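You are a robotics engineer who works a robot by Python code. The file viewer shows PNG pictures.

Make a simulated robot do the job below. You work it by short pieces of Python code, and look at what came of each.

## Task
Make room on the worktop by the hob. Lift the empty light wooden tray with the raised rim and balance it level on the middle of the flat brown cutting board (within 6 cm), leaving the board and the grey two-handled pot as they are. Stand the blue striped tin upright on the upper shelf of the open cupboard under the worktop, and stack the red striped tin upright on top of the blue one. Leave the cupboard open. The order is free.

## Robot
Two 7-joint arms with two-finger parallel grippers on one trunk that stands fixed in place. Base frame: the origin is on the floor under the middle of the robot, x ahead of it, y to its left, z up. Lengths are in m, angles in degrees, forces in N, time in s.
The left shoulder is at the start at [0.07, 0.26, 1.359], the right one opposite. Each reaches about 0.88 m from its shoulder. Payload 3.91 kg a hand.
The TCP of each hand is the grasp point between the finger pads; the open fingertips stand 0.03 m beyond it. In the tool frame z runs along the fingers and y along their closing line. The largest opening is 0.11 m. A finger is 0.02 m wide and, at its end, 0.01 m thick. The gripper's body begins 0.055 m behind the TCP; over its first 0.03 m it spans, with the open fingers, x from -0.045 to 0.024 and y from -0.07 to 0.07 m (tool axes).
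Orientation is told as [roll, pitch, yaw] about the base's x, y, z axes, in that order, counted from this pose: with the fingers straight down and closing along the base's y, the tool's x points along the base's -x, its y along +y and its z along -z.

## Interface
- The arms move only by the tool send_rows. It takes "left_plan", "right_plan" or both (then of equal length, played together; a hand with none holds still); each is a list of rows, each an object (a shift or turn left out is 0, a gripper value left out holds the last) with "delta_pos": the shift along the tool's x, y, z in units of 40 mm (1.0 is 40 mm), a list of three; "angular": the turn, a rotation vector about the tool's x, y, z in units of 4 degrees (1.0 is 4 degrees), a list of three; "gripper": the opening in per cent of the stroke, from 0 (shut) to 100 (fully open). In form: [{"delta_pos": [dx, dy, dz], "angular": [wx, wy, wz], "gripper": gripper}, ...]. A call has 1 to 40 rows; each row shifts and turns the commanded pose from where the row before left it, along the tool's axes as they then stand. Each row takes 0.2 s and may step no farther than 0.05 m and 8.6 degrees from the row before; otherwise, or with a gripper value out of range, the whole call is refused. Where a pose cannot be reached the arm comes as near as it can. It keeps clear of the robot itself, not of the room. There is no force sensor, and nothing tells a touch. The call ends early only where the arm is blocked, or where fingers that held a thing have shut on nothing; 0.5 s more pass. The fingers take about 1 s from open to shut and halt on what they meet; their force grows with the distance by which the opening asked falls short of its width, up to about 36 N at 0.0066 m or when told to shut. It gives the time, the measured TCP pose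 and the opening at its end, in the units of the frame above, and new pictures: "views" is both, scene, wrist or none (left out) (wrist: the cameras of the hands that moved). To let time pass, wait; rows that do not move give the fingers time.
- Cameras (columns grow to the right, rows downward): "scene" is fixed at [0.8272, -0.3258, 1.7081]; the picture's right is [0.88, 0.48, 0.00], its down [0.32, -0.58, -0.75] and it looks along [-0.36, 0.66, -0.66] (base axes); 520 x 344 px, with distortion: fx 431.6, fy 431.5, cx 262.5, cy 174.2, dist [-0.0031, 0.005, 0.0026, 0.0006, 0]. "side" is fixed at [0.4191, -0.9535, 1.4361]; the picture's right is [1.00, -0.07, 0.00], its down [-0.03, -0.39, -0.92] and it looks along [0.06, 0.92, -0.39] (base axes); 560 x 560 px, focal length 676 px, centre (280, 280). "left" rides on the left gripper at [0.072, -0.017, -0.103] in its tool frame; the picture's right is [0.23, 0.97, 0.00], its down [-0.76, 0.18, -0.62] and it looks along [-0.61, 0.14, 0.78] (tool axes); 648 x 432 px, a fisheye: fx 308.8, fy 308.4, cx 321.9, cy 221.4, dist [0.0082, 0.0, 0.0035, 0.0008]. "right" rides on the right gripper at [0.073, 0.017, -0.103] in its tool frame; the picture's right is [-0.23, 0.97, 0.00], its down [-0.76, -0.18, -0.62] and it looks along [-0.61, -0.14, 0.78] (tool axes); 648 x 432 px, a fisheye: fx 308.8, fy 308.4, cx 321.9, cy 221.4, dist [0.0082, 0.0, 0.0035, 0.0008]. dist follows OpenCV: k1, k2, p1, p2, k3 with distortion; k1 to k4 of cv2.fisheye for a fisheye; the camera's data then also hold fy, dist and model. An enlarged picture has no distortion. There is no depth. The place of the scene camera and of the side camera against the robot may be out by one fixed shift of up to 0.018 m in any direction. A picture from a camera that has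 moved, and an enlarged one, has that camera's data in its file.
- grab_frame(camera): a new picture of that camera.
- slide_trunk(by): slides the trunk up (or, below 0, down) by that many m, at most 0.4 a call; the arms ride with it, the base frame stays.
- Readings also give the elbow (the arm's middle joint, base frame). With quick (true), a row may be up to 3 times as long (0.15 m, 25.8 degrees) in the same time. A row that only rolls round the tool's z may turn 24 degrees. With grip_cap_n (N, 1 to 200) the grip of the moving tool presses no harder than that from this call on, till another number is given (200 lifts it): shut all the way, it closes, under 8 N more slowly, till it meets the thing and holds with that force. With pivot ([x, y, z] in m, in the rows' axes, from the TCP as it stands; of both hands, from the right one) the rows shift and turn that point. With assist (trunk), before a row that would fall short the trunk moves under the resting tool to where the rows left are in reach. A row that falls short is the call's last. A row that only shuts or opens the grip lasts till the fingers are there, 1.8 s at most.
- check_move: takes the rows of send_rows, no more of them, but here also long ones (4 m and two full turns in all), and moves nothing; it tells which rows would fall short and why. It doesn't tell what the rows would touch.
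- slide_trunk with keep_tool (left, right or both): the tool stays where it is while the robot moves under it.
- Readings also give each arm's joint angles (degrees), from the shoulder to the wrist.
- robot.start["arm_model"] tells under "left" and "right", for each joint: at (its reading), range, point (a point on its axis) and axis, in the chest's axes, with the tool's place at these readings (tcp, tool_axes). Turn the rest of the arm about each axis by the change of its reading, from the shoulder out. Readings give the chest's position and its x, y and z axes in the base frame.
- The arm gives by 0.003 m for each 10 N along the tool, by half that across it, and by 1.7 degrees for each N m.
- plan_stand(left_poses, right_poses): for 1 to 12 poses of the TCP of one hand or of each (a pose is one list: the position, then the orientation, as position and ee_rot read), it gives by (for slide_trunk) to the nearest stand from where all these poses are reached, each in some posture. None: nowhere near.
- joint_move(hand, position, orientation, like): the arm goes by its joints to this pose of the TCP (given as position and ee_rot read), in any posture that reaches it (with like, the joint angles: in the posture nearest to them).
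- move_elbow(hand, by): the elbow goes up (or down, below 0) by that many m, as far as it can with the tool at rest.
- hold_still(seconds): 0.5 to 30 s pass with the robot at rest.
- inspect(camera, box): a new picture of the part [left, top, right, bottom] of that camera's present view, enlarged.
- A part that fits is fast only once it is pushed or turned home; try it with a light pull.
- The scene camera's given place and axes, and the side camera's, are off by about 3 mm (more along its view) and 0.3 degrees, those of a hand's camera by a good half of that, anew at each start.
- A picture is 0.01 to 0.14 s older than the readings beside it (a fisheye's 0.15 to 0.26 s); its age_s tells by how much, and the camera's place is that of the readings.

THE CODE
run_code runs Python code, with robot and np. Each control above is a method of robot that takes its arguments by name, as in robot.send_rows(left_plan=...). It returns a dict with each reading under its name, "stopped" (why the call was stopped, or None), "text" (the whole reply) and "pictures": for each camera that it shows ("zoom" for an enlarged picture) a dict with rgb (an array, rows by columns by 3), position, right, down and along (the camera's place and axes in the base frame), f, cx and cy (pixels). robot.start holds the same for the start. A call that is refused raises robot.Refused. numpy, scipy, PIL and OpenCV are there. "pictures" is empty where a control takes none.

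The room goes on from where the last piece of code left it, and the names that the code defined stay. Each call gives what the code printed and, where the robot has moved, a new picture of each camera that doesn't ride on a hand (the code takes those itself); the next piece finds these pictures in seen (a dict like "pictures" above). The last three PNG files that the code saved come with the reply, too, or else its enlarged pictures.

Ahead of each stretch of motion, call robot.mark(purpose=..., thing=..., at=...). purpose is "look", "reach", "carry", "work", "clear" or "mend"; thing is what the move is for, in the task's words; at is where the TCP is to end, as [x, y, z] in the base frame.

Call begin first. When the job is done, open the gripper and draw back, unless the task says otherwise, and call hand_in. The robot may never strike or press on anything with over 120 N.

Request:
begin()

```text
The code runs in /workdir/runs/start0.
time: 0.0
left_position: [0.4086, 0.4094, 1.3426]
left_ee_rot: [0.1, 0.1, 0.0]
left_gripper_width: 0.1101
left_joint angles: [-13.4, 141.0, 21.5, 116.9, -63.0, 42.7, 143.9]
left_elbow: [0.165, 0.4906, 1.6434]
right_position: [0.3862, 0.0222, 1.3427]
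right_ee_rot: [-0.1, 0.0, 0.1]
right_gripper_width: 0.1101
right_joint angles: [151.9, -4.2, -119.2, 107.0, -35.7, 49.2, -150.3]
right_elbow: [0.2616, -0.2049, 1.6826]
trunk travel left (down, up): [-0.869, 0.071]
chest position: [0.0002, 0.0001, 1.3583]
chest axes: [[1.0, -0.0002, -0.0001], [0.0002, 1.0, -0.0002], [0.0001, 0.0002, 1.0]]
at 0 s; pictures: scene, side
```

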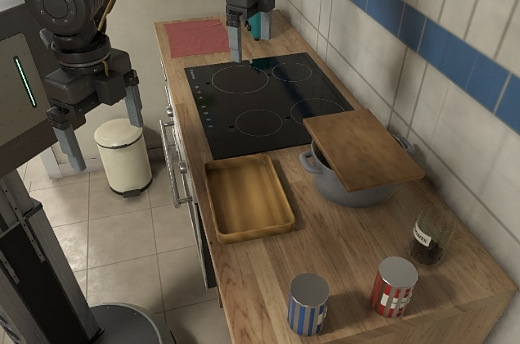

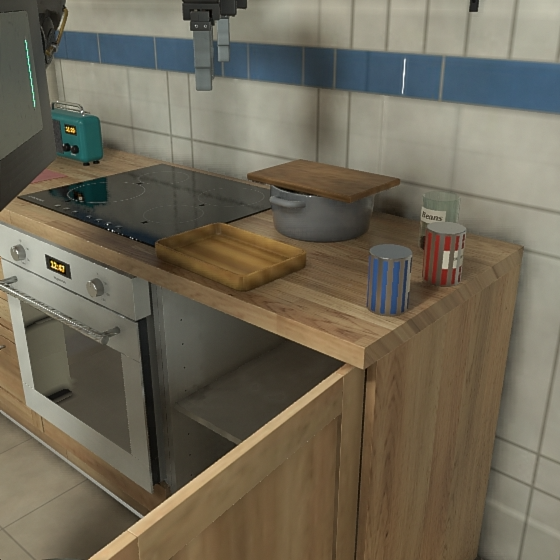

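```python
import numpy as np, cv2, json
from PIL import Image
S=robot.start
print(S.keys())
print(S['text'])
print(S['arm_model'])
for k,p in S['pictures'].items():
    print(k,{a:(b if a!='rgb' else b.shape) for a,b in p.items()})
for c in ['left','right']:
    r=robot.grab_frame(camera=c)
    p=r['pictures'][c]
    print(c,{a:(b if a!='rgb' else b.shape) for a,b in p.items()})
    Image.fromarray(p['rgb']).save(f'{c}0.png')
```

```text
dict_keys(['stopped', 'text', 'time', 'left_position', 'left_ee_rot', 'left_gripper_width', 'left_joint angles', 'left_elbow', 'right_position', 'right_ee_rot', 'right_gripper_width', 'right_joint angles', 'right_elbow', 'trunk travel left (down, up)', 'chest position', 'chest axes', 'pictures', 'arm_model'])
time: 0.0
left_position: [0.4086, 0.4094, 1.3426]
left_ee_rot: [0.1, 0.1, 0.0]
left_gripper_width: 0.1101
left_joint angles: [-13.4, 141.0, 21.5, 116.9, -63.0, 42.7, 143.9]
left_elbow: [0.165, 0.4906, 1.6434]
right_position: [0.3862, 0.0222, 1.3427]
right_ee_rot: [-0.1, 0.0, 0.1]
right_gripper_width: 0.1101
right_joint angles: [151.9, -4.2, -119.2, 107.0, -35.7, 49.2, -150.3]
right_elbow: [0.2616, -0.2049, 1.6826]
trunk travel left (down, up): [-0.869, 0.071]
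chest position: [0.0002, 0.0001, 1.3583]
chest axes: [[1.0, -0.0002, -0.0001], [0.0002, 1.0, -0.0002], [0.0001, 0.0002, 1.0]]
{'left': {'at': [-13.35, 141.0, 21.51, 116.88, -63.0, 42.75, 143.91], 'range': [[-66.0, 170.0], [-23.0, 147.0], [-147.0, 147.0], [2.0, 144.0], [-84.0, 84.0], [-115.0, 115.0], [-172.0, 172.0]], 'point': [[0.0698, 0.1875, 0.0001], [0.0698, 0.2599, 0.0001], [0.0902, 0.3313, 0.086], [0.1674, 0.4891, 0.2866], [0.3654, 0.3775, 0.2303], [0.4079, 0.4085, 0.1734], [0.408, 0.4085, 0.1184]], 'axis': [[0.0, -1.0, -0.0002], [0.973, 0.0, -0.2308], [-0.1794, -0.6291, -0.7563], [0.2216, 0.7232, -0.6541], [-0.5934, -0.4323, -0.679], [-0.5889, 0.8082, 0.0001], [-0.0002, -0.0003, 1.0]], 'slides': [False, False, False, False, False, False, False], 'tcp': [0.408, 0.4086, -0.0166], 'tool_axes': [[-1.0, 0.0003, -0.0002], [0.0003, 1.0, 0.0003], [0.0002, 0.0003, -1.0]]}, 'right': {'at': [151.86, -4.18, -119.18, 107.03, -35.67, 49.18, -150.28], 'range': [[-66.0, 170.0], [-23.0, 147.0], [-147.0, 147.0], [2.0, 144.0], [-84.0, 84.0], [-115.0, 115.0], [-172.0, 172.0]], 'point': [[0.0698, -0.1881, 0.0], [0.0698, -0.2604, 0.0], [0.1232, -0.2522, 0.0999], [0.2602, -0.2059, 0.324], [0.3345, -0.0075, 0.2242], [0.3855, 0.0216, 0.1736], [0.3856, 0.0216, 0.1186]], 'axis': [[0.0, -1.0, -0.0002], [0.8818, 0.0001, -0.4716], [0.4703, 0.0728, 0.8795], [-0.7867, 0.4862, 0.3805], [0.5668, 0.3246, 0.7572], [-0.4964, 0.8681, -0.0006], [0.0008, -0.0002, -1.0]], 'slides': [False, False, False, False, False, False, False], 'tcp': [0.3857, 0.0216, -0.0164], 'tool_axes': [[-1.0, -0.0008, -0.0008], [-0.0008, 1.0, -0.0002], [0.0008, -0.0002, -1.0]]}}
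scene {'position': array([ 0.8272, -0.3258,  1.7081]), 'right': array([0.8752, 0.4837, 0.    ]), 'down': array([ 0.3188, -0.5769, -0.752 ]), 'along': array([-0.3637,  0.6582, -0.6592]), 'f': 431.6, 'cx': 262.5, 'cy': 174.2, 'fy': 431.5, 'dist': array([-0.0031,  0.005 ,  0.0026,  0.0006,  0.    ]), 'model': 'radial', 'age_s': 0.041, 'rgb': (344, 520, 3)}
right {'position': array([0.3129, 0.0384, 1.4454]), 'right': array([ 0.225 ,  0.9744, -0.0014]), 'down': array([ 0.7611, -0.1748,  0.6245]), 'along': array([ 0.6082, -0.1416, -0.781 ]), 'f': 308.8, 'cx': 321.9, 'cy': 221.4, 'fy': 308.4, 'dist': array([0.0082, 0.    , 0.0035, 0.0008]), 'model': 'fisheye', 'age_s': 0.166, 'rgb': (432, 648, 3)}
left {'position': array([0.3362, 0.3922, 1.4452]), 'right': array([-2.273e-01,  9.739e-01,  6.000e-04]), 'down': array([0.7609, 0.1773, 0.6241]), 'along': array([ 0.6077,  0.1423, -0.7813]), 'f': 308.8, 'cx': 321.9, 'cy': 221.4, 'fy': 308.4, 'dist': array([0.0082, 0.    , 0.0035, 0.0008]), 'model': 'fisheye', 'age_s': 0.165, 'rgb': (432, 648, 3)}
side {'position': array([ 0.4191, -0.9535,  1.4361]), 'right': array([ 0.9978, -0.0659,  0.    ]), 'down': array([-0.0258, -0.3899, -0.9205]), 'along': array([ 0.0607,  0.9185, -0.3907]), 'f': 676.0, 'cx': 280.0, 'cy': 280.0, 'age_s': 0.082, 'rgb': (560, 560, 3)}
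left {'position': array([0.3362, 0.3922, 1.4452]), 'right': array([-2.273e-01,  9.739e-01,  6.000e-04]), 'down': array([0.7609, 0.1773, 0.6241]), 'along': array([ 0.6077,  0.1423, -0.7813]), 'f': 308.8, 'cx': 321.9, 'cy': 221.4, 'fy': 308.4, 'dist': array([0.0082, 0.    , 0.0035, 0.0008]), 'model': 'fisheye', 'age_s': 0.165, 'rgb': (432, 648, 3)}
right {'position': array([0.3129, 0.0384, 1.4454]), 'right': array([ 0.225 ,  0.9744, -0.0014]), 'down': array([ 0.7611, -0.1748,  0.6245]), 'along': array([ 0.6082, -0.1416, -0.781 ]), 'f': 308.8, 'cx': 321.9, 'cy': 221.4, 'fy': 308.4, 'dist': array([0.0082, 0.    , 0.0035, 0.0008]), 'model': 'fisheye', 'age_s': 0.166, 'rgb': (432, 648, 3)}
at 0 s; pictures: left0.png, right0.png
```

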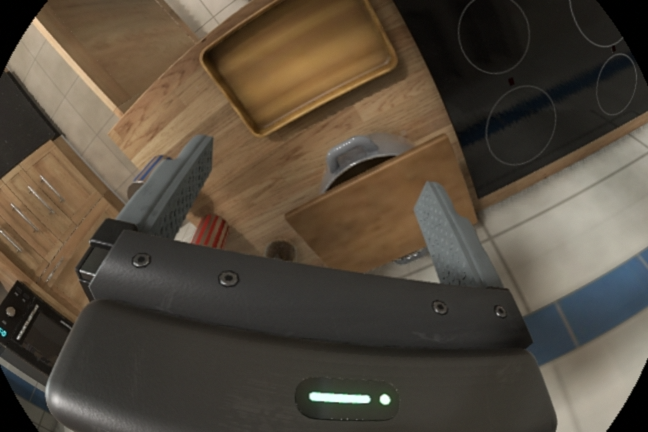

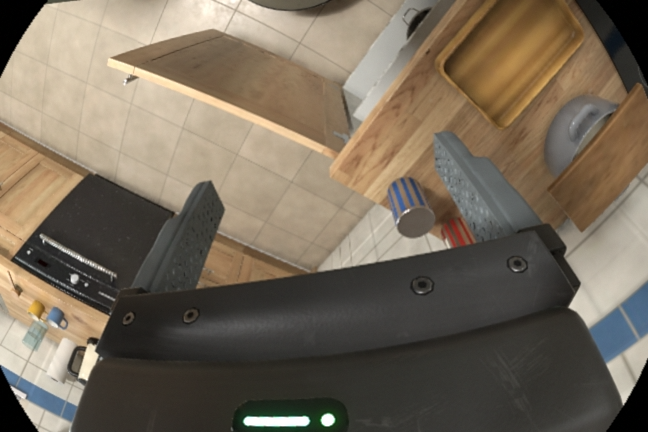

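```python
P0=dict(S['pictures'])
def zoom(cam,box,name=None):
    r=robot.inspect(camera=cam,box=list(box))
    p=r['pictures']['zoom']
    if name: Image.fromarray(p['rgb']).save(name+'.png')
    print(name,{a:(np.round(b,4).tolist() if a not in('rgb','model') else (b.shape if a=='rgb' else b)) for a,b in p.items()})
    return p
Z={}
Z['sc1']=zoom('scene',[170,80,470,344],'sc1')
Z['sd1']=zoom('side',[130,130,530,400],'sd1')
Z['sd2']=zoom('side',[90,260,390,560],'sd2')
```

```text
sc1 {'position': [0.8272, -0.3258, 1.7081], 'right': [0.8752, 0.4837, 0.0], 'down': [0.3188, -0.5769, -0.752], 'along': [-0.3637, 0.6582, -0.6592], 'f': 566.7, 'cx': 184.4, 'cy': 124.1, 'age_s': 0.041, 'rgb': (347, 520, 3)}
sd1 {'position': [0.4191, -0.9535, 1.4361], 'right': [0.9978, -0.0659, 0.0], 'down': [-0.0258, -0.3899, -0.9205], 'along': [0.0607, 0.9185, -0.3907], 'f': 946.4, 'cx': 210.0, 'cy': 301.0, 'age_s': 0.082, 'rgb': (560, 560, 3)}
sd2 {'position': [0.4191, -0.9535, 1.4361], 'right': [0.9978, -0.0659, 0.0], 'down': [-0.0258, -0.3899, -0.9205], 'along': [0.0607, 0.9185, -0.3907], 'f': 1261.9, 'cx': 354.7, 'cy': 37.3, 'age_s': 0.082, 'rgb': (560, 560, 3)}
at 0 s; pictures: sc1.png, sd1.png, sd2.png
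```

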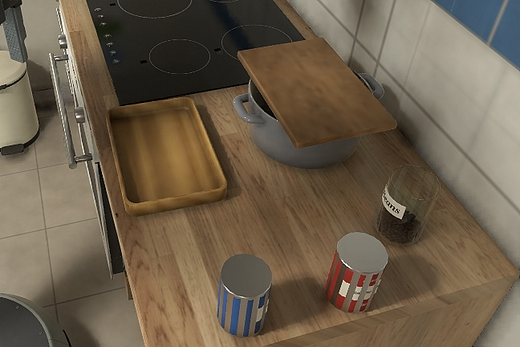

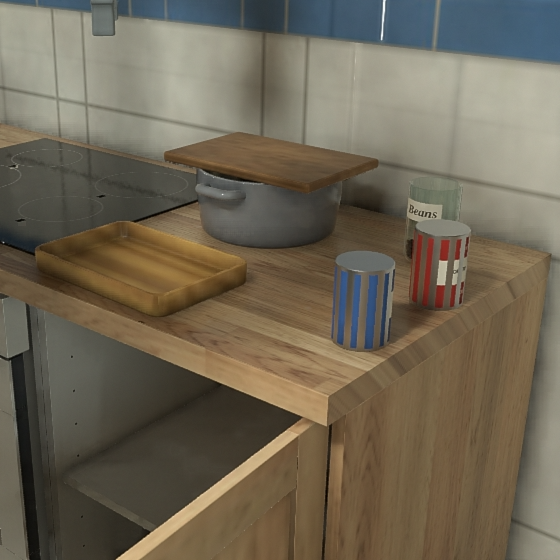

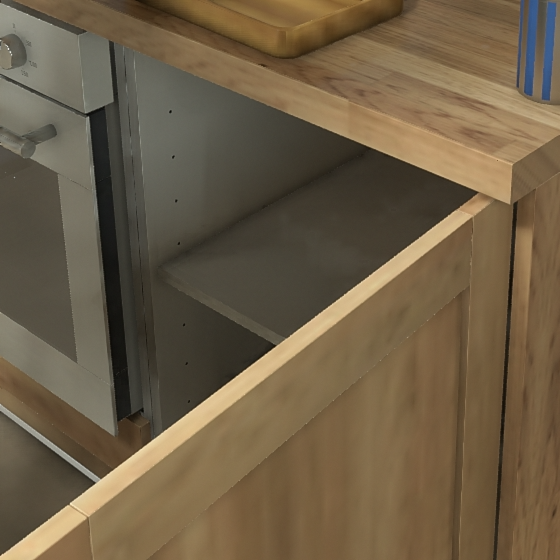

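```python
from scipy.spatial.transform import Rotation as Rot
from scipy.optimize import least_squares
np.set_printoptions(precision=4,suppress=True)
def Kof(p): return np.array([[p['f'],0,p['cx']],[0,p.get('fy',p['f']),p['cy']],[0,0,1.]])
def Rof(p): return np.array([p['right'],p['down'],p['along']]).T
def ray(p,uv):
    uv=np.array(uv,float).reshape(1,1,2);K=Kof(p)
    m=p.get('model')
    if m=='fisheye':
        x=(uv[0,0,0]-p['cx'])/p['f'];y=(uv[0,0,1]-p['cy'])/p['fy']
        td=np.hypot(x,y);k=p['dist'];t=td
        for i in range(20):
            f=t*(1+k[0]*t**2+k[1]*t**4+k[2]*t**6+k[3]*t**8)-td
            t-=f/(1+3*k[0]*t**2+5*k[1]*t**4+7*k[2]*t**6+9*k[3]*t**8)
        v=np.array([np.sin(t)*x/td,np.sin(t)*y/td,np.cos(t)])
    else:
        n=cv2.undistortPoints(uv,K,np.array(p['dist']) if m else None)[0,0]
        v=np.array([n[0],n[1],1])
    d=Rof(p)@v
    return np.array(p['position'],float),d/np.linalg.norm(d)
def proj(p,X):
    X=np.atleast_2d(np.array(X,float));c=(X-p['position'])@Rof(p);m=p.get('model')
    if m=='fisheye':
        r=np.hypot(c[:,0],c[:,1]);t=np.arctan2(r,c[:,2]);k=p['dist']
        td=t*(1+k[0]*t**2+k[1]*t**4+k[2]*t**6+k[3]*t**8)
        o=np.stack([p['f']*td*c[:,0]/r+p['cx'],p['fy']*td*c[:,1]/r+p['cy']],1)
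    else:
        o=cv2.projectPoints(c,np.zeros(3),np.zeros(3),Kof(p),np.array(p['dist']) if m else None)[0][:,0]
    return o
def onz(p,uv,z):
    o,d=ray(p,uv);return o+d*(z-o[2])/d[2]
def tri(*obs):
    A=np.zeros((3,3));b=np.zeros(3);rs=[ray(p,uv) for p,uv in obs]
    for o,d in rs:
        M=np.eye(3)-np.outer(d,d);A+=M;b+=M@o
    X=np.linalg.solve(A,b)
    return X,np.array([np.linalg.norm(np.cross(X-o,d)) for o,d in rs])
def big(p,name,s=2):
    im=Image.fromarray(p['rgb']);im.resize((im.width*s,im.height*s),Image.LANCZOS).save(name+'.png')
Z['sc_tray']=zoom('scene',[180,145,330,250]);big(Z['sc_tray'],'a')
Z['sd_tray']=zoom('side',[145,175,315,345]);big(Z['sd_tray'],'b')
Z['l_tray']=zoom('left',[180,0,420,160]);big(Z['l_tray'],'c')
```

```text
None {'position': [0.8272, -0.3258, 1.7081], 'right': [0.8752, 0.4837, 0.0], 'down': [0.3188, -0.5769, -0.752], 'along': [-0.3637, 0.6582, -0.6592], 'f': 1424.5, 'cx': 284.8, 'cy': 96.5, 'age_s': 0.041, 'rgb': (347, 520, 3)}
None {'position': [0.4191, -0.9535, 1.4361], 'right': [0.9978, -0.0659, 0.0], 'down': [-0.0258, -0.3899, -0.9205], 'along': [0.0607, 0.9185, -0.3907], 'f': 2226.9, 'cx': 444.7, 'cy': 345.9, 'age_s': 0.082, 'rgb': (560, 560, 3)}
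None {'position': [0.3362, 0.3922, 1.4452], 'right': [-0.2273, 0.9739, 0.0006], 'down': [0.7609, 0.1773, 0.6241], 'along': [0.6077, 0.1423, -0.7813], 'f': 641.8, 'cx': 390.7, 'cy': 693.9, 'age_s': 0.165, 'rgb': (648, 648, 3)}
at 0 s; pictures: a.png, b.png, c.png
```

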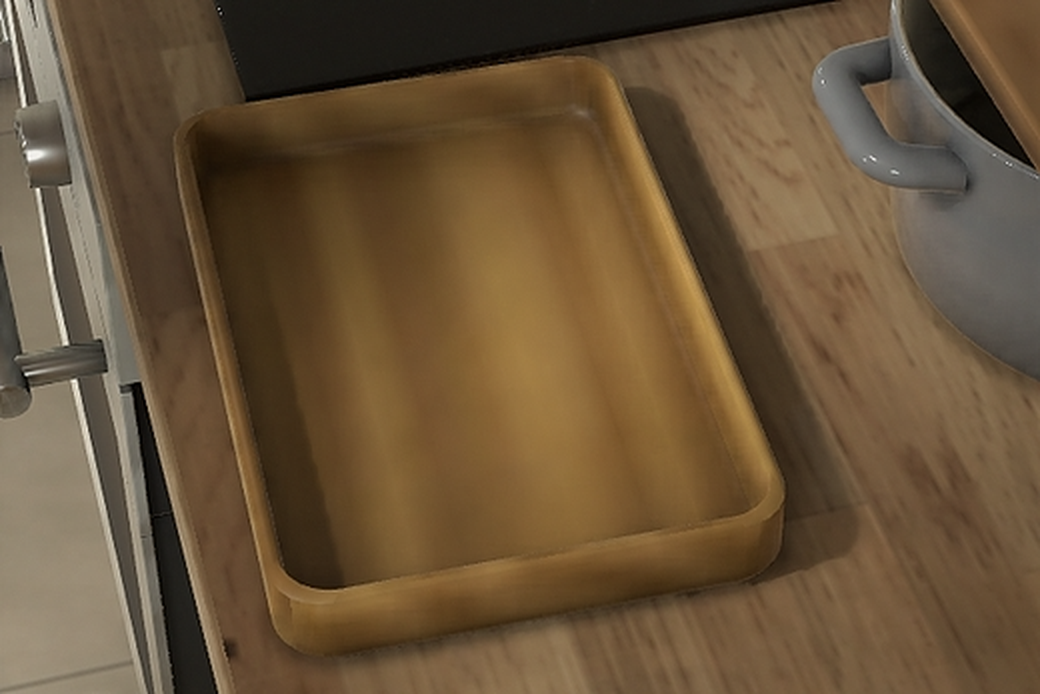

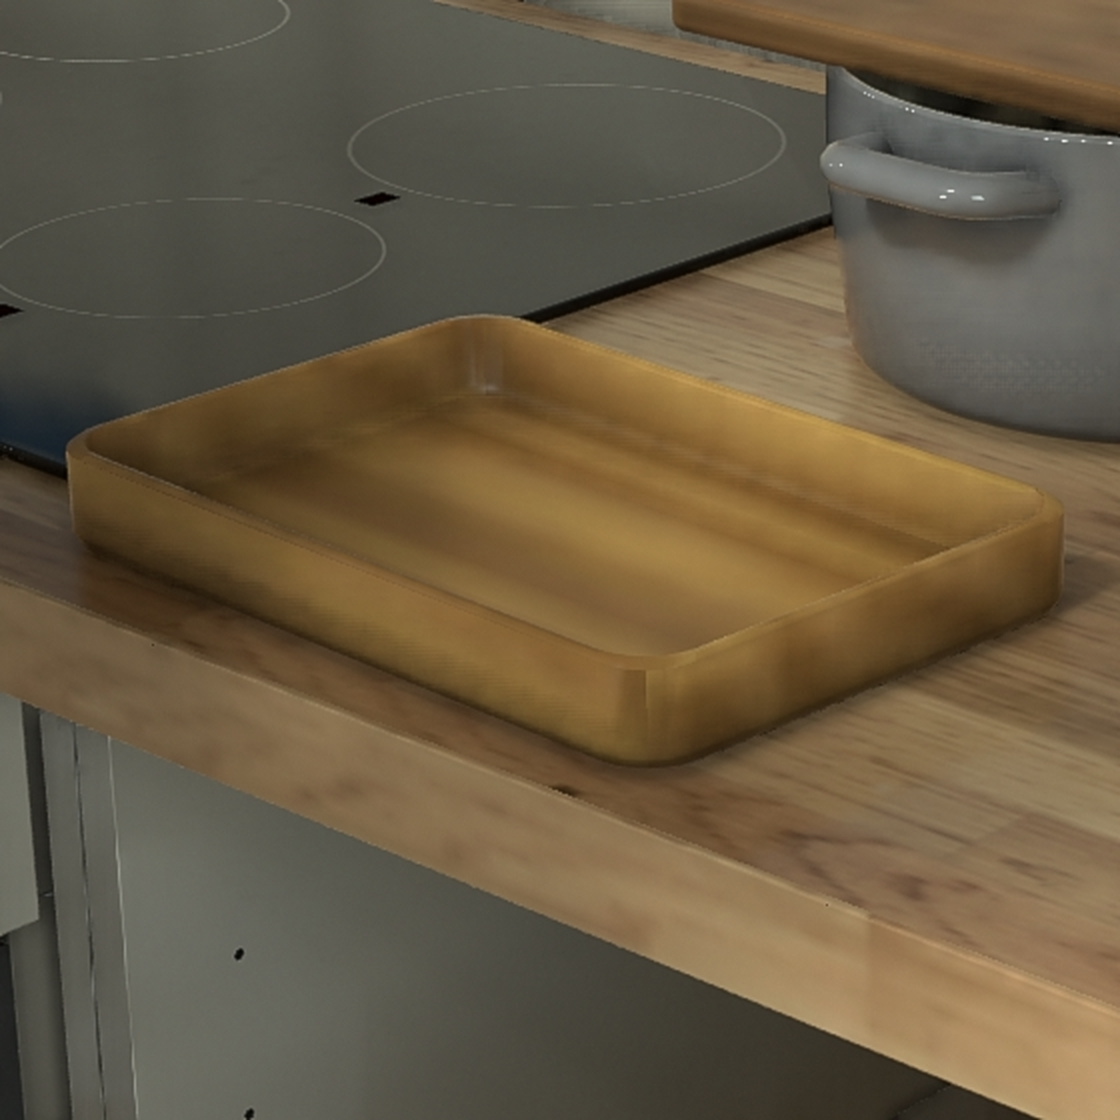

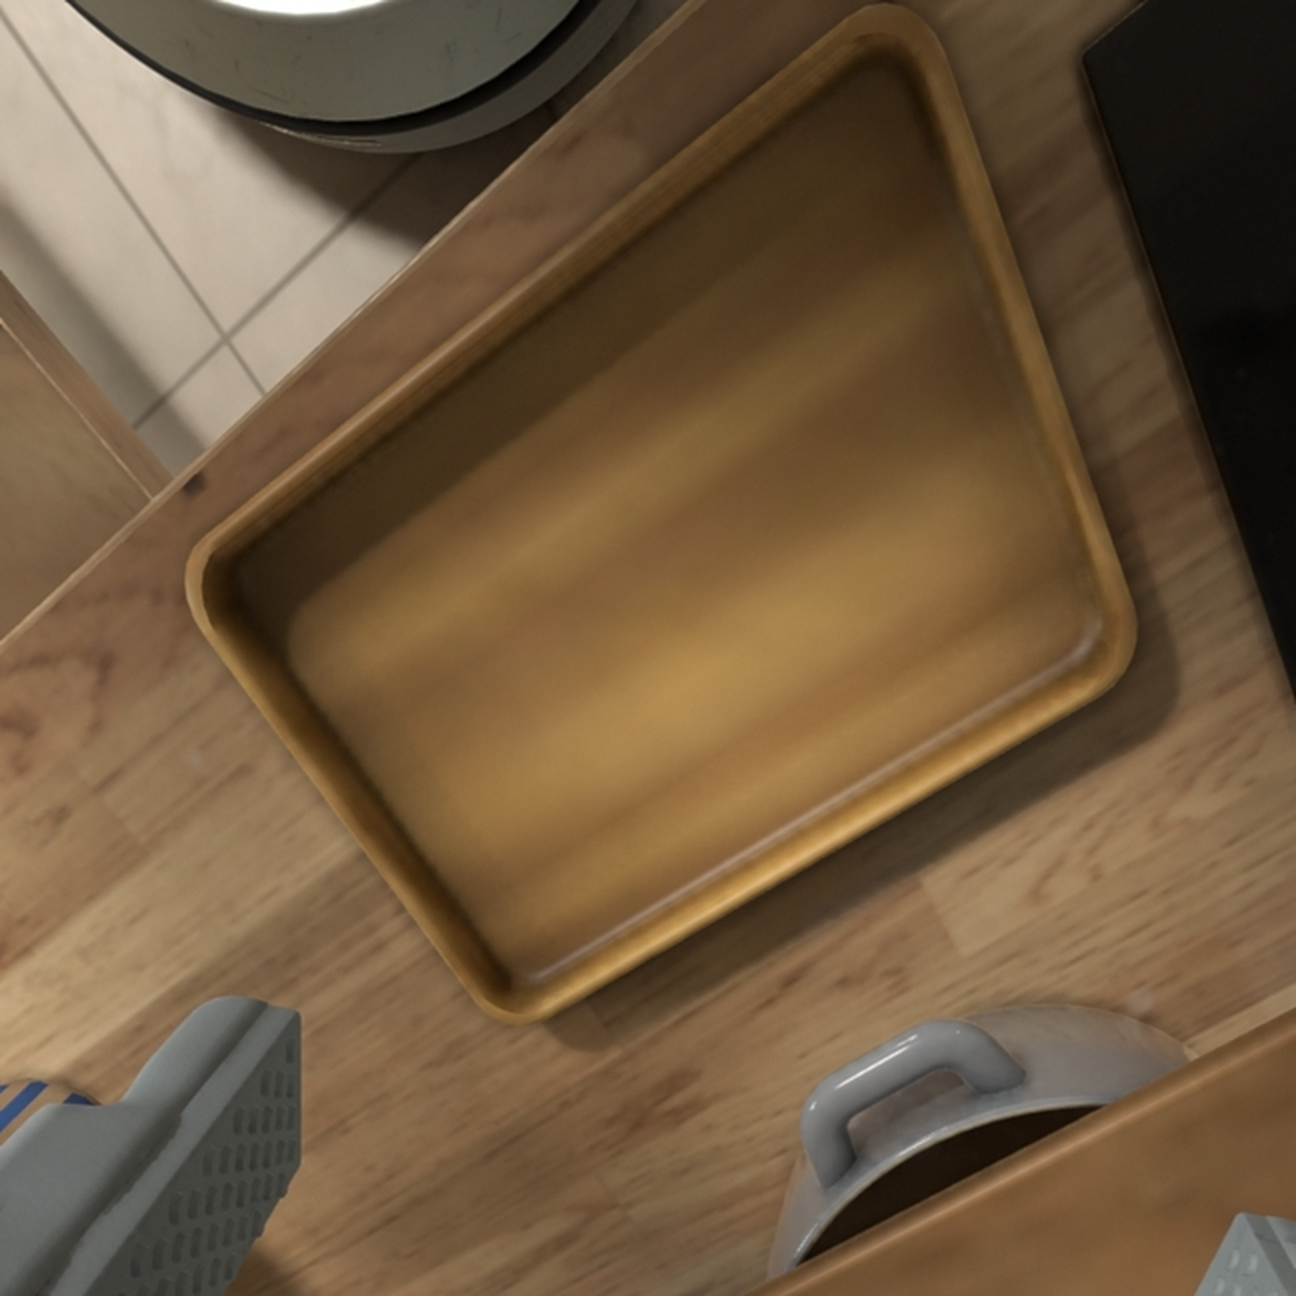

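```python
Z['sc_b']=zoom('scene',[285,100,445,215]);big(Z['sc_b'],'a')
Z['sd_b']=zoom('side',[240,120,410,290]);big(Z['sd_b'],'b')
Z['l_b']=zoom('left',[270,80,520,300]);big(Z['l_b'],'c')
```

```text
None {'position': [0.8272, -0.3258, 1.7081], 'right': [0.8752, 0.4837, 0.0], 'down': [0.3188, -0.5769, -0.752], 'along': [-0.3637, 0.6582, -0.6592], 'f': 1297.8, 'cx': -48.4, 'cy': 224.0, 'age_s': 0.041, 'rgb': (347, 520, 3)}
None {'position': [0.4191, -0.9535, 1.4361], 'right': [0.9978, -0.0659, 0.0], 'down': [-0.0258, -0.3899, -0.9205], 'along': [0.0607, 0.9185, -0.3907], 'f': 2226.9, 'cx': 131.8, 'cy': 527.1, 'age_s': 0.082, 'rgb': (560, 560, 3)}
None {'position': [0.3362, 0.3922, 1.4452], 'right': [-0.2273, 0.9739, 0.0006], 'down': [0.7609, 0.1773, 0.6241], 'along': [0.6077, 0.1423, -0.7813], 'f': 652.5, 'cx': 118.8, 'cy': 414.1, 'age_s': 0.165, 'rgb': (648, 648, 3)}
at 0 s; pictures: a.png, b.png, c.png
```

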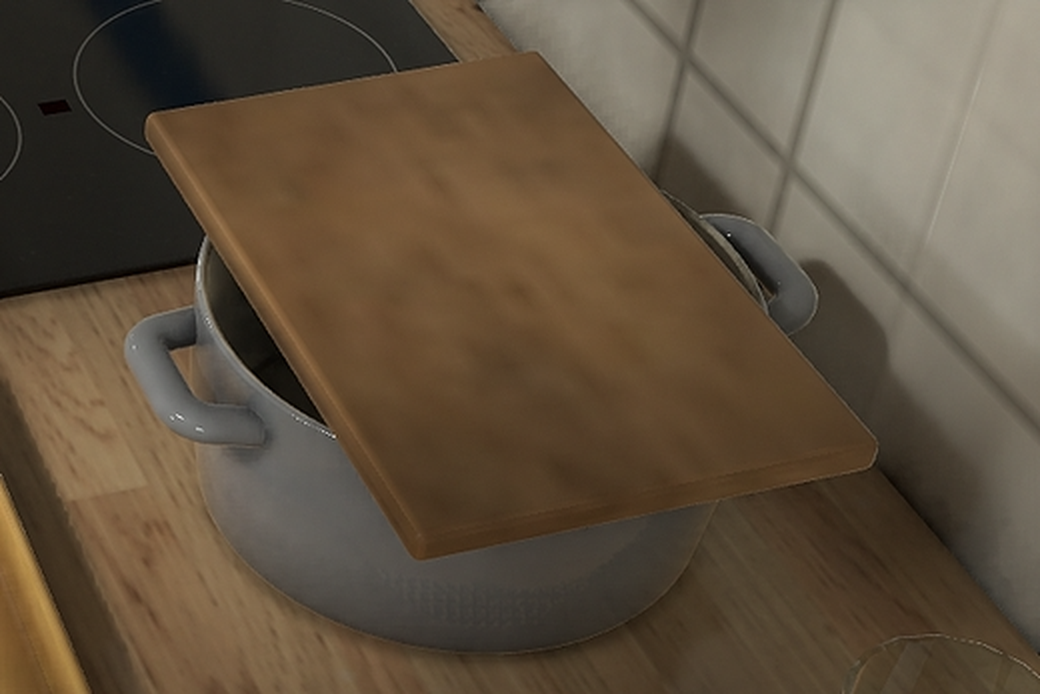

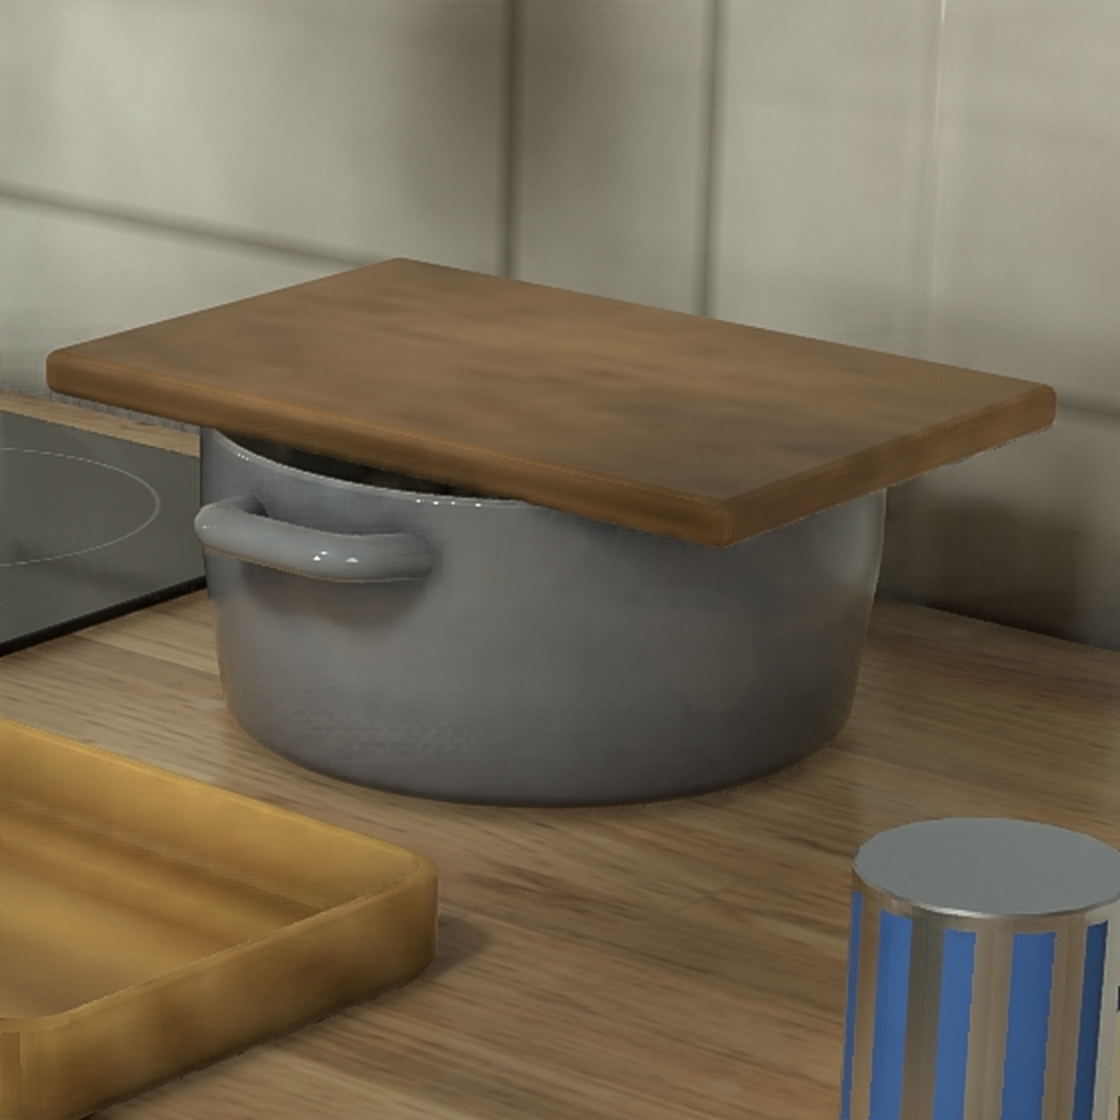

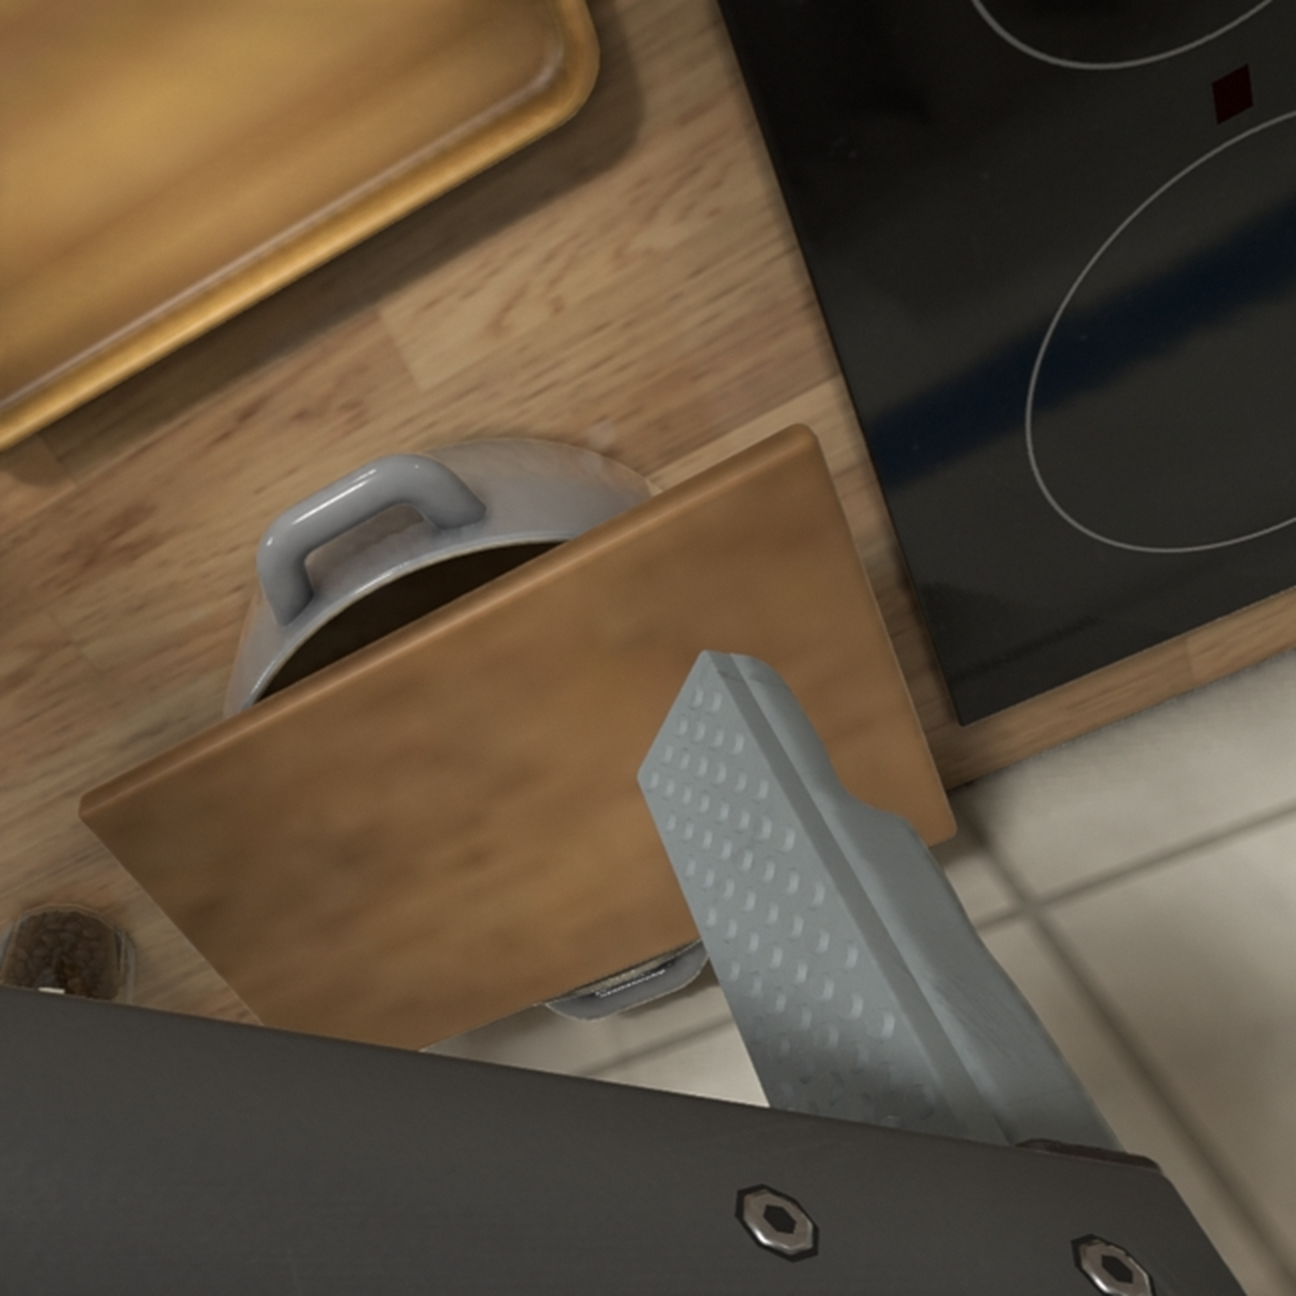

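```python
Z['sc_t']=zoom('scene',[270,230,440,344]);big(Z['sc_t'],'a')
Z['sd_t']=zoom('side',[320,200,500,380]);big(Z['sd_t'],'b')
Z['r_t']=zoom('right',[310,80,490,260]);big(Z['r_t'],'c')
```

```text
None {'position': [0.8272, -0.3258, 1.7081], 'right': [0.8752, 0.4837, 0.0], 'down': [0.3188, -0.5769, -0.752], 'along': [-0.3637, 0.6582, -0.6592], 'f': 1314.7, 'cx': -21.6, 'cy': -169.4, 'age_s': 0.041, 'rgb': (347, 520, 3)}
None {'position': [0.4191, -0.9535, 1.4361], 'right': [0.9978, -0.0659, 0.0], 'down': [-0.0258, -0.3899, -0.9205], 'along': [0.0607, 0.9185, -0.3907], 'f': 2103.2, 'cx': -124.4, 'cy': 248.9, 'age_s': 0.082, 'rgb': (560, 560, 3)}
None {'position': [0.3129, 0.0384, 1.4454], 'right': [0.225, 0.9744, -0.0014], 'down': [0.7611, -0.1748, 0.6245], 'along': [0.6082, -0.1416, -0.781], 'f': 929.7, 'cx': 38.4, 'cy': 515.5, 'age_s': 0.166, 'rgb': (648, 648, 3)}
at 0 s; pictures: a.png, b.png, c.png
```

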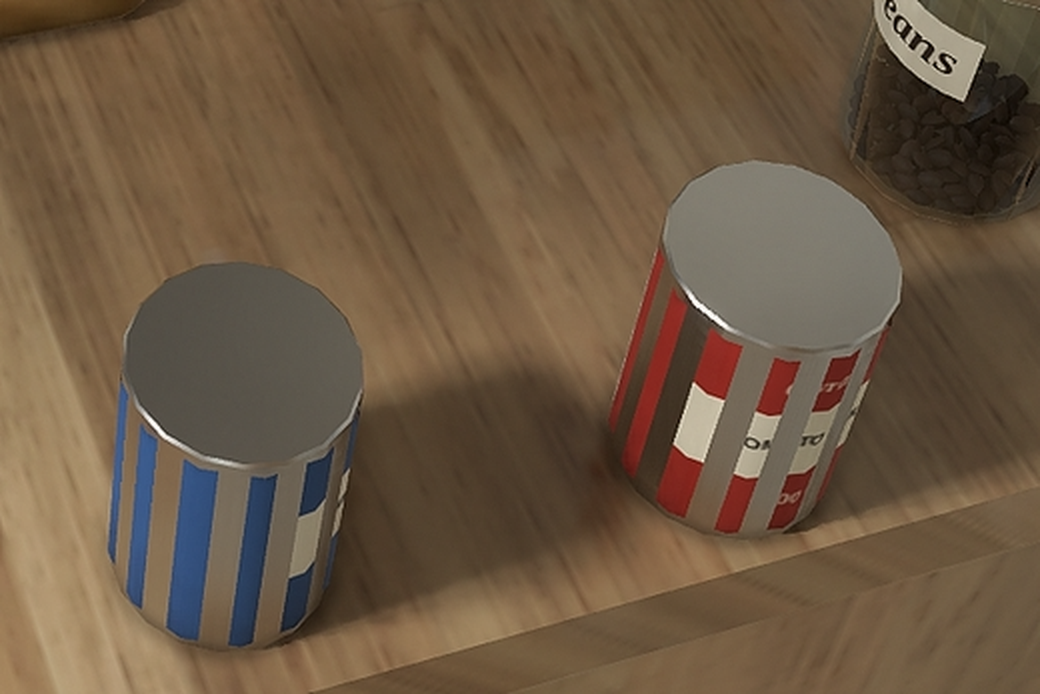

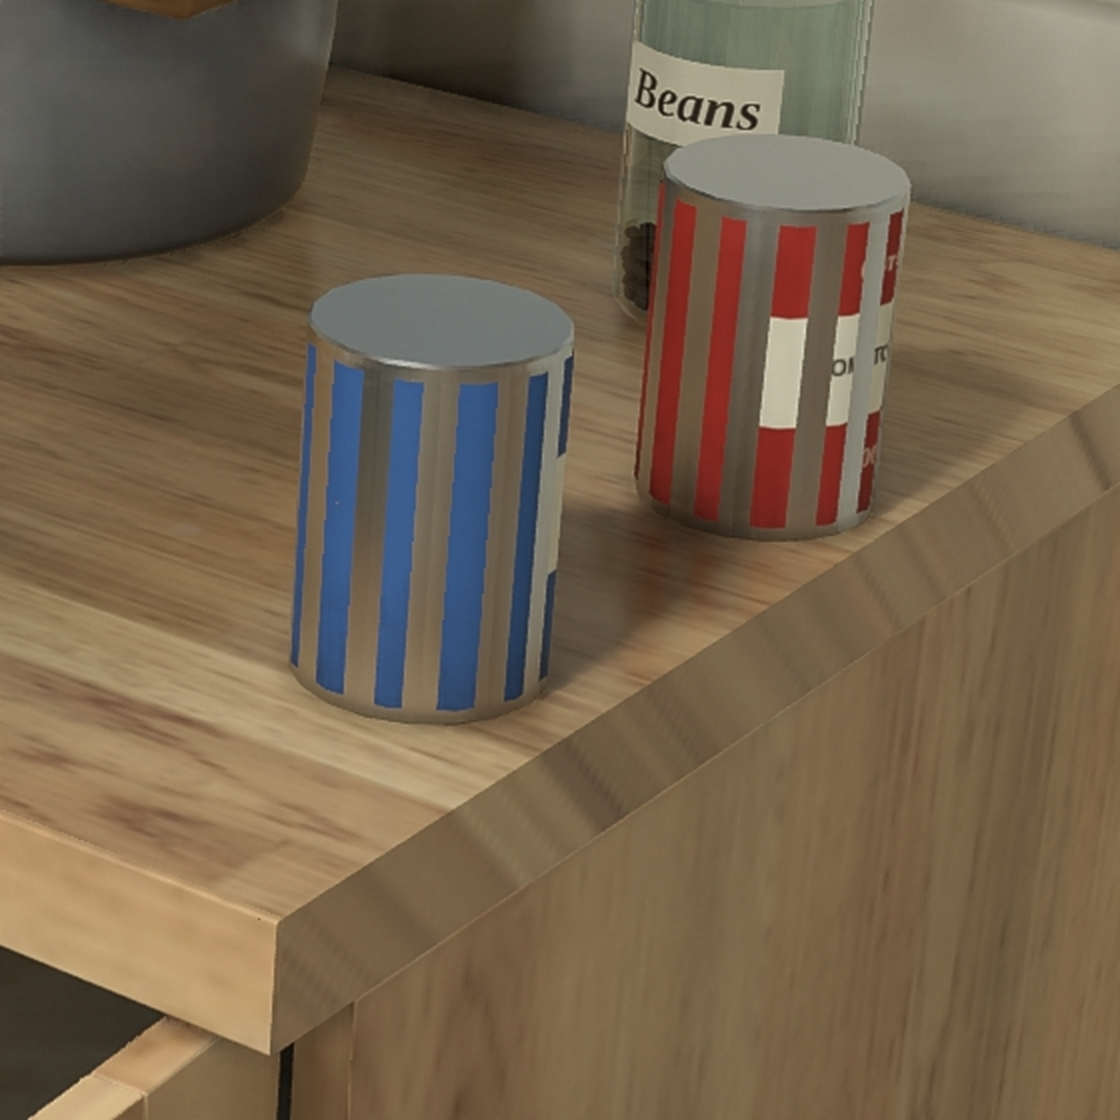

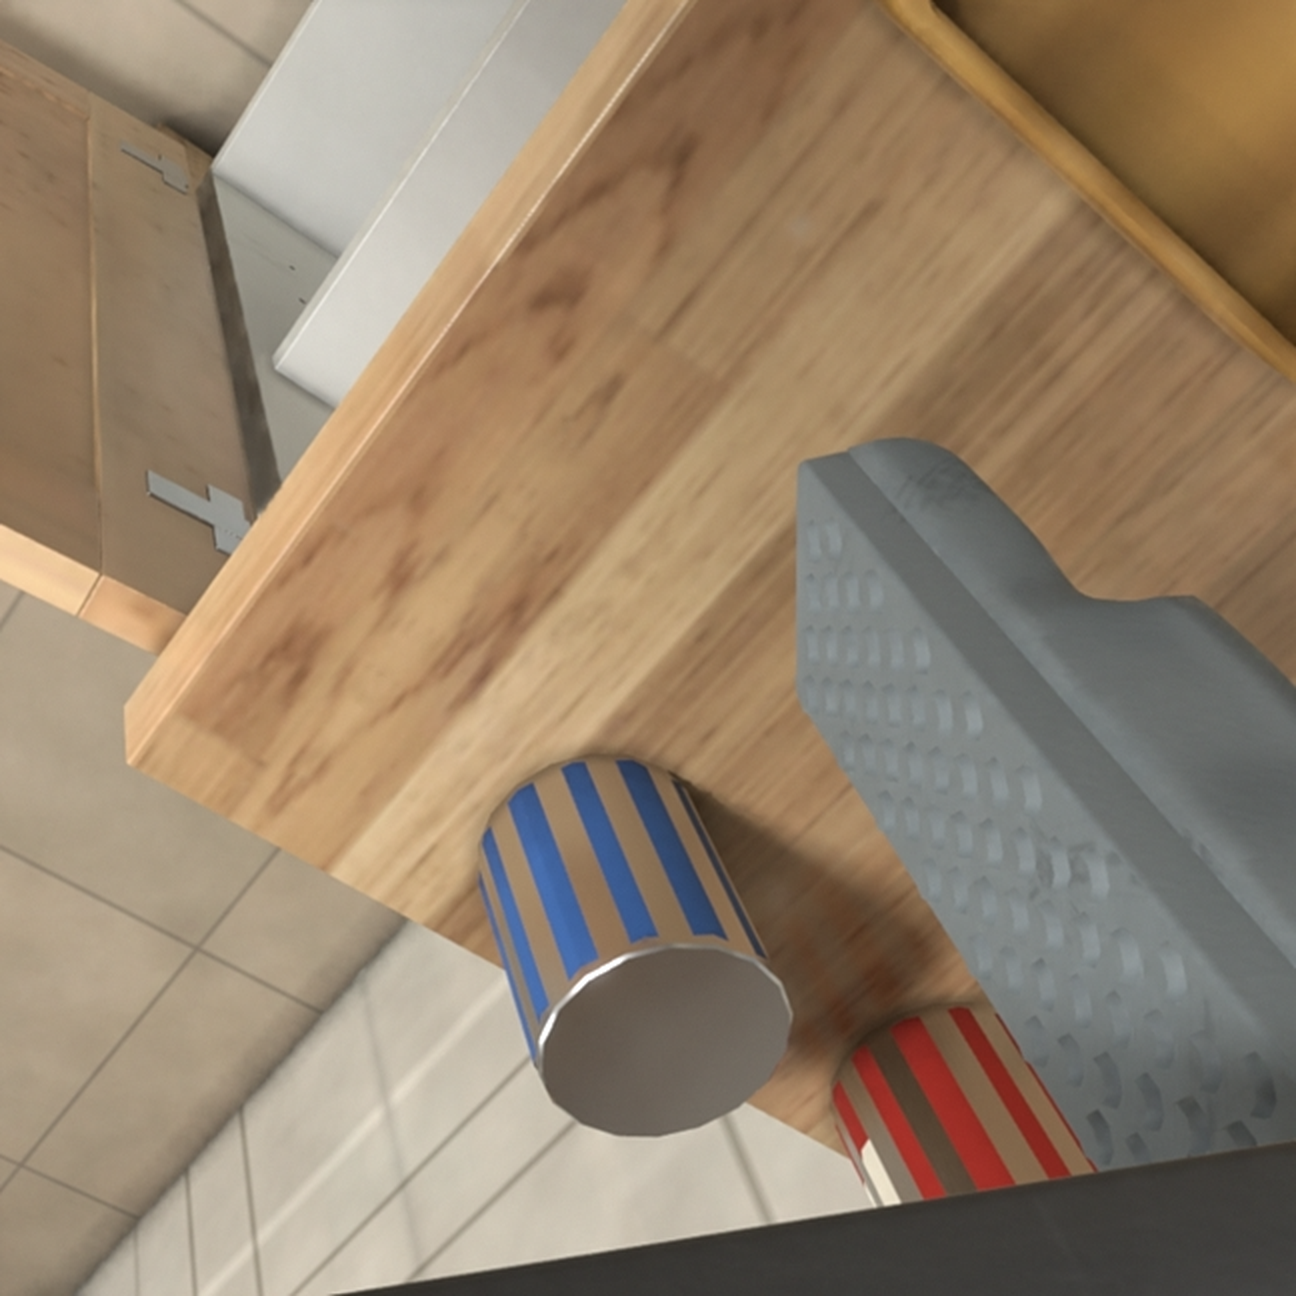

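```python
Z['r_tray']=zoom('right',[420,0,600,140]);big(Z['r_tray'],'a')
Z['r_c']=zoom('right',[300,0,480,180]);big(Z['r_c'],'b')
Z['r_d']=zoom('right',[100,10,360,170]);big(Z['r_d'],'c')
```

```text
None {'position': [0.3129, 0.0384, 1.4454], 'right': [0.225, 0.9744, -0.0014], 'down': [0.7611, -0.1748, 0.6245], 'along': [0.6082, -0.1416, -0.781], 'f': 347.5, 'cx': -97.4, 'cy': 745.0, 'age_s': 0.166, 'rgb': (648, 648, 3)}
None {'position': [0.3129, 0.0384, 1.4454], 'right': [0.225, 0.9744, -0.0014], 'down': [0.7611, -0.1748, 0.6245], 'along': [0.6082, -0.1416, -0.781], 'f': 772.7, 'cx': 88.5, 'cy': 752.5, 'age_s': 0.166, 'rgb': (648, 648, 3)}
None {'position': [0.3129, 0.0384, 1.4454], 'right': [0.225, 0.9744, -0.0014], 'down': [0.7611, -0.1748, 0.6245], 'along': [0.6082, -0.1416, -0.781], 'f': 526.8, 'cx': 570.1, 'cy': 640.3, 'age_s': 0.166, 'rgb': (648, 648, 3)}
at 0 s; pictures: a.png, b.png, c.png
```

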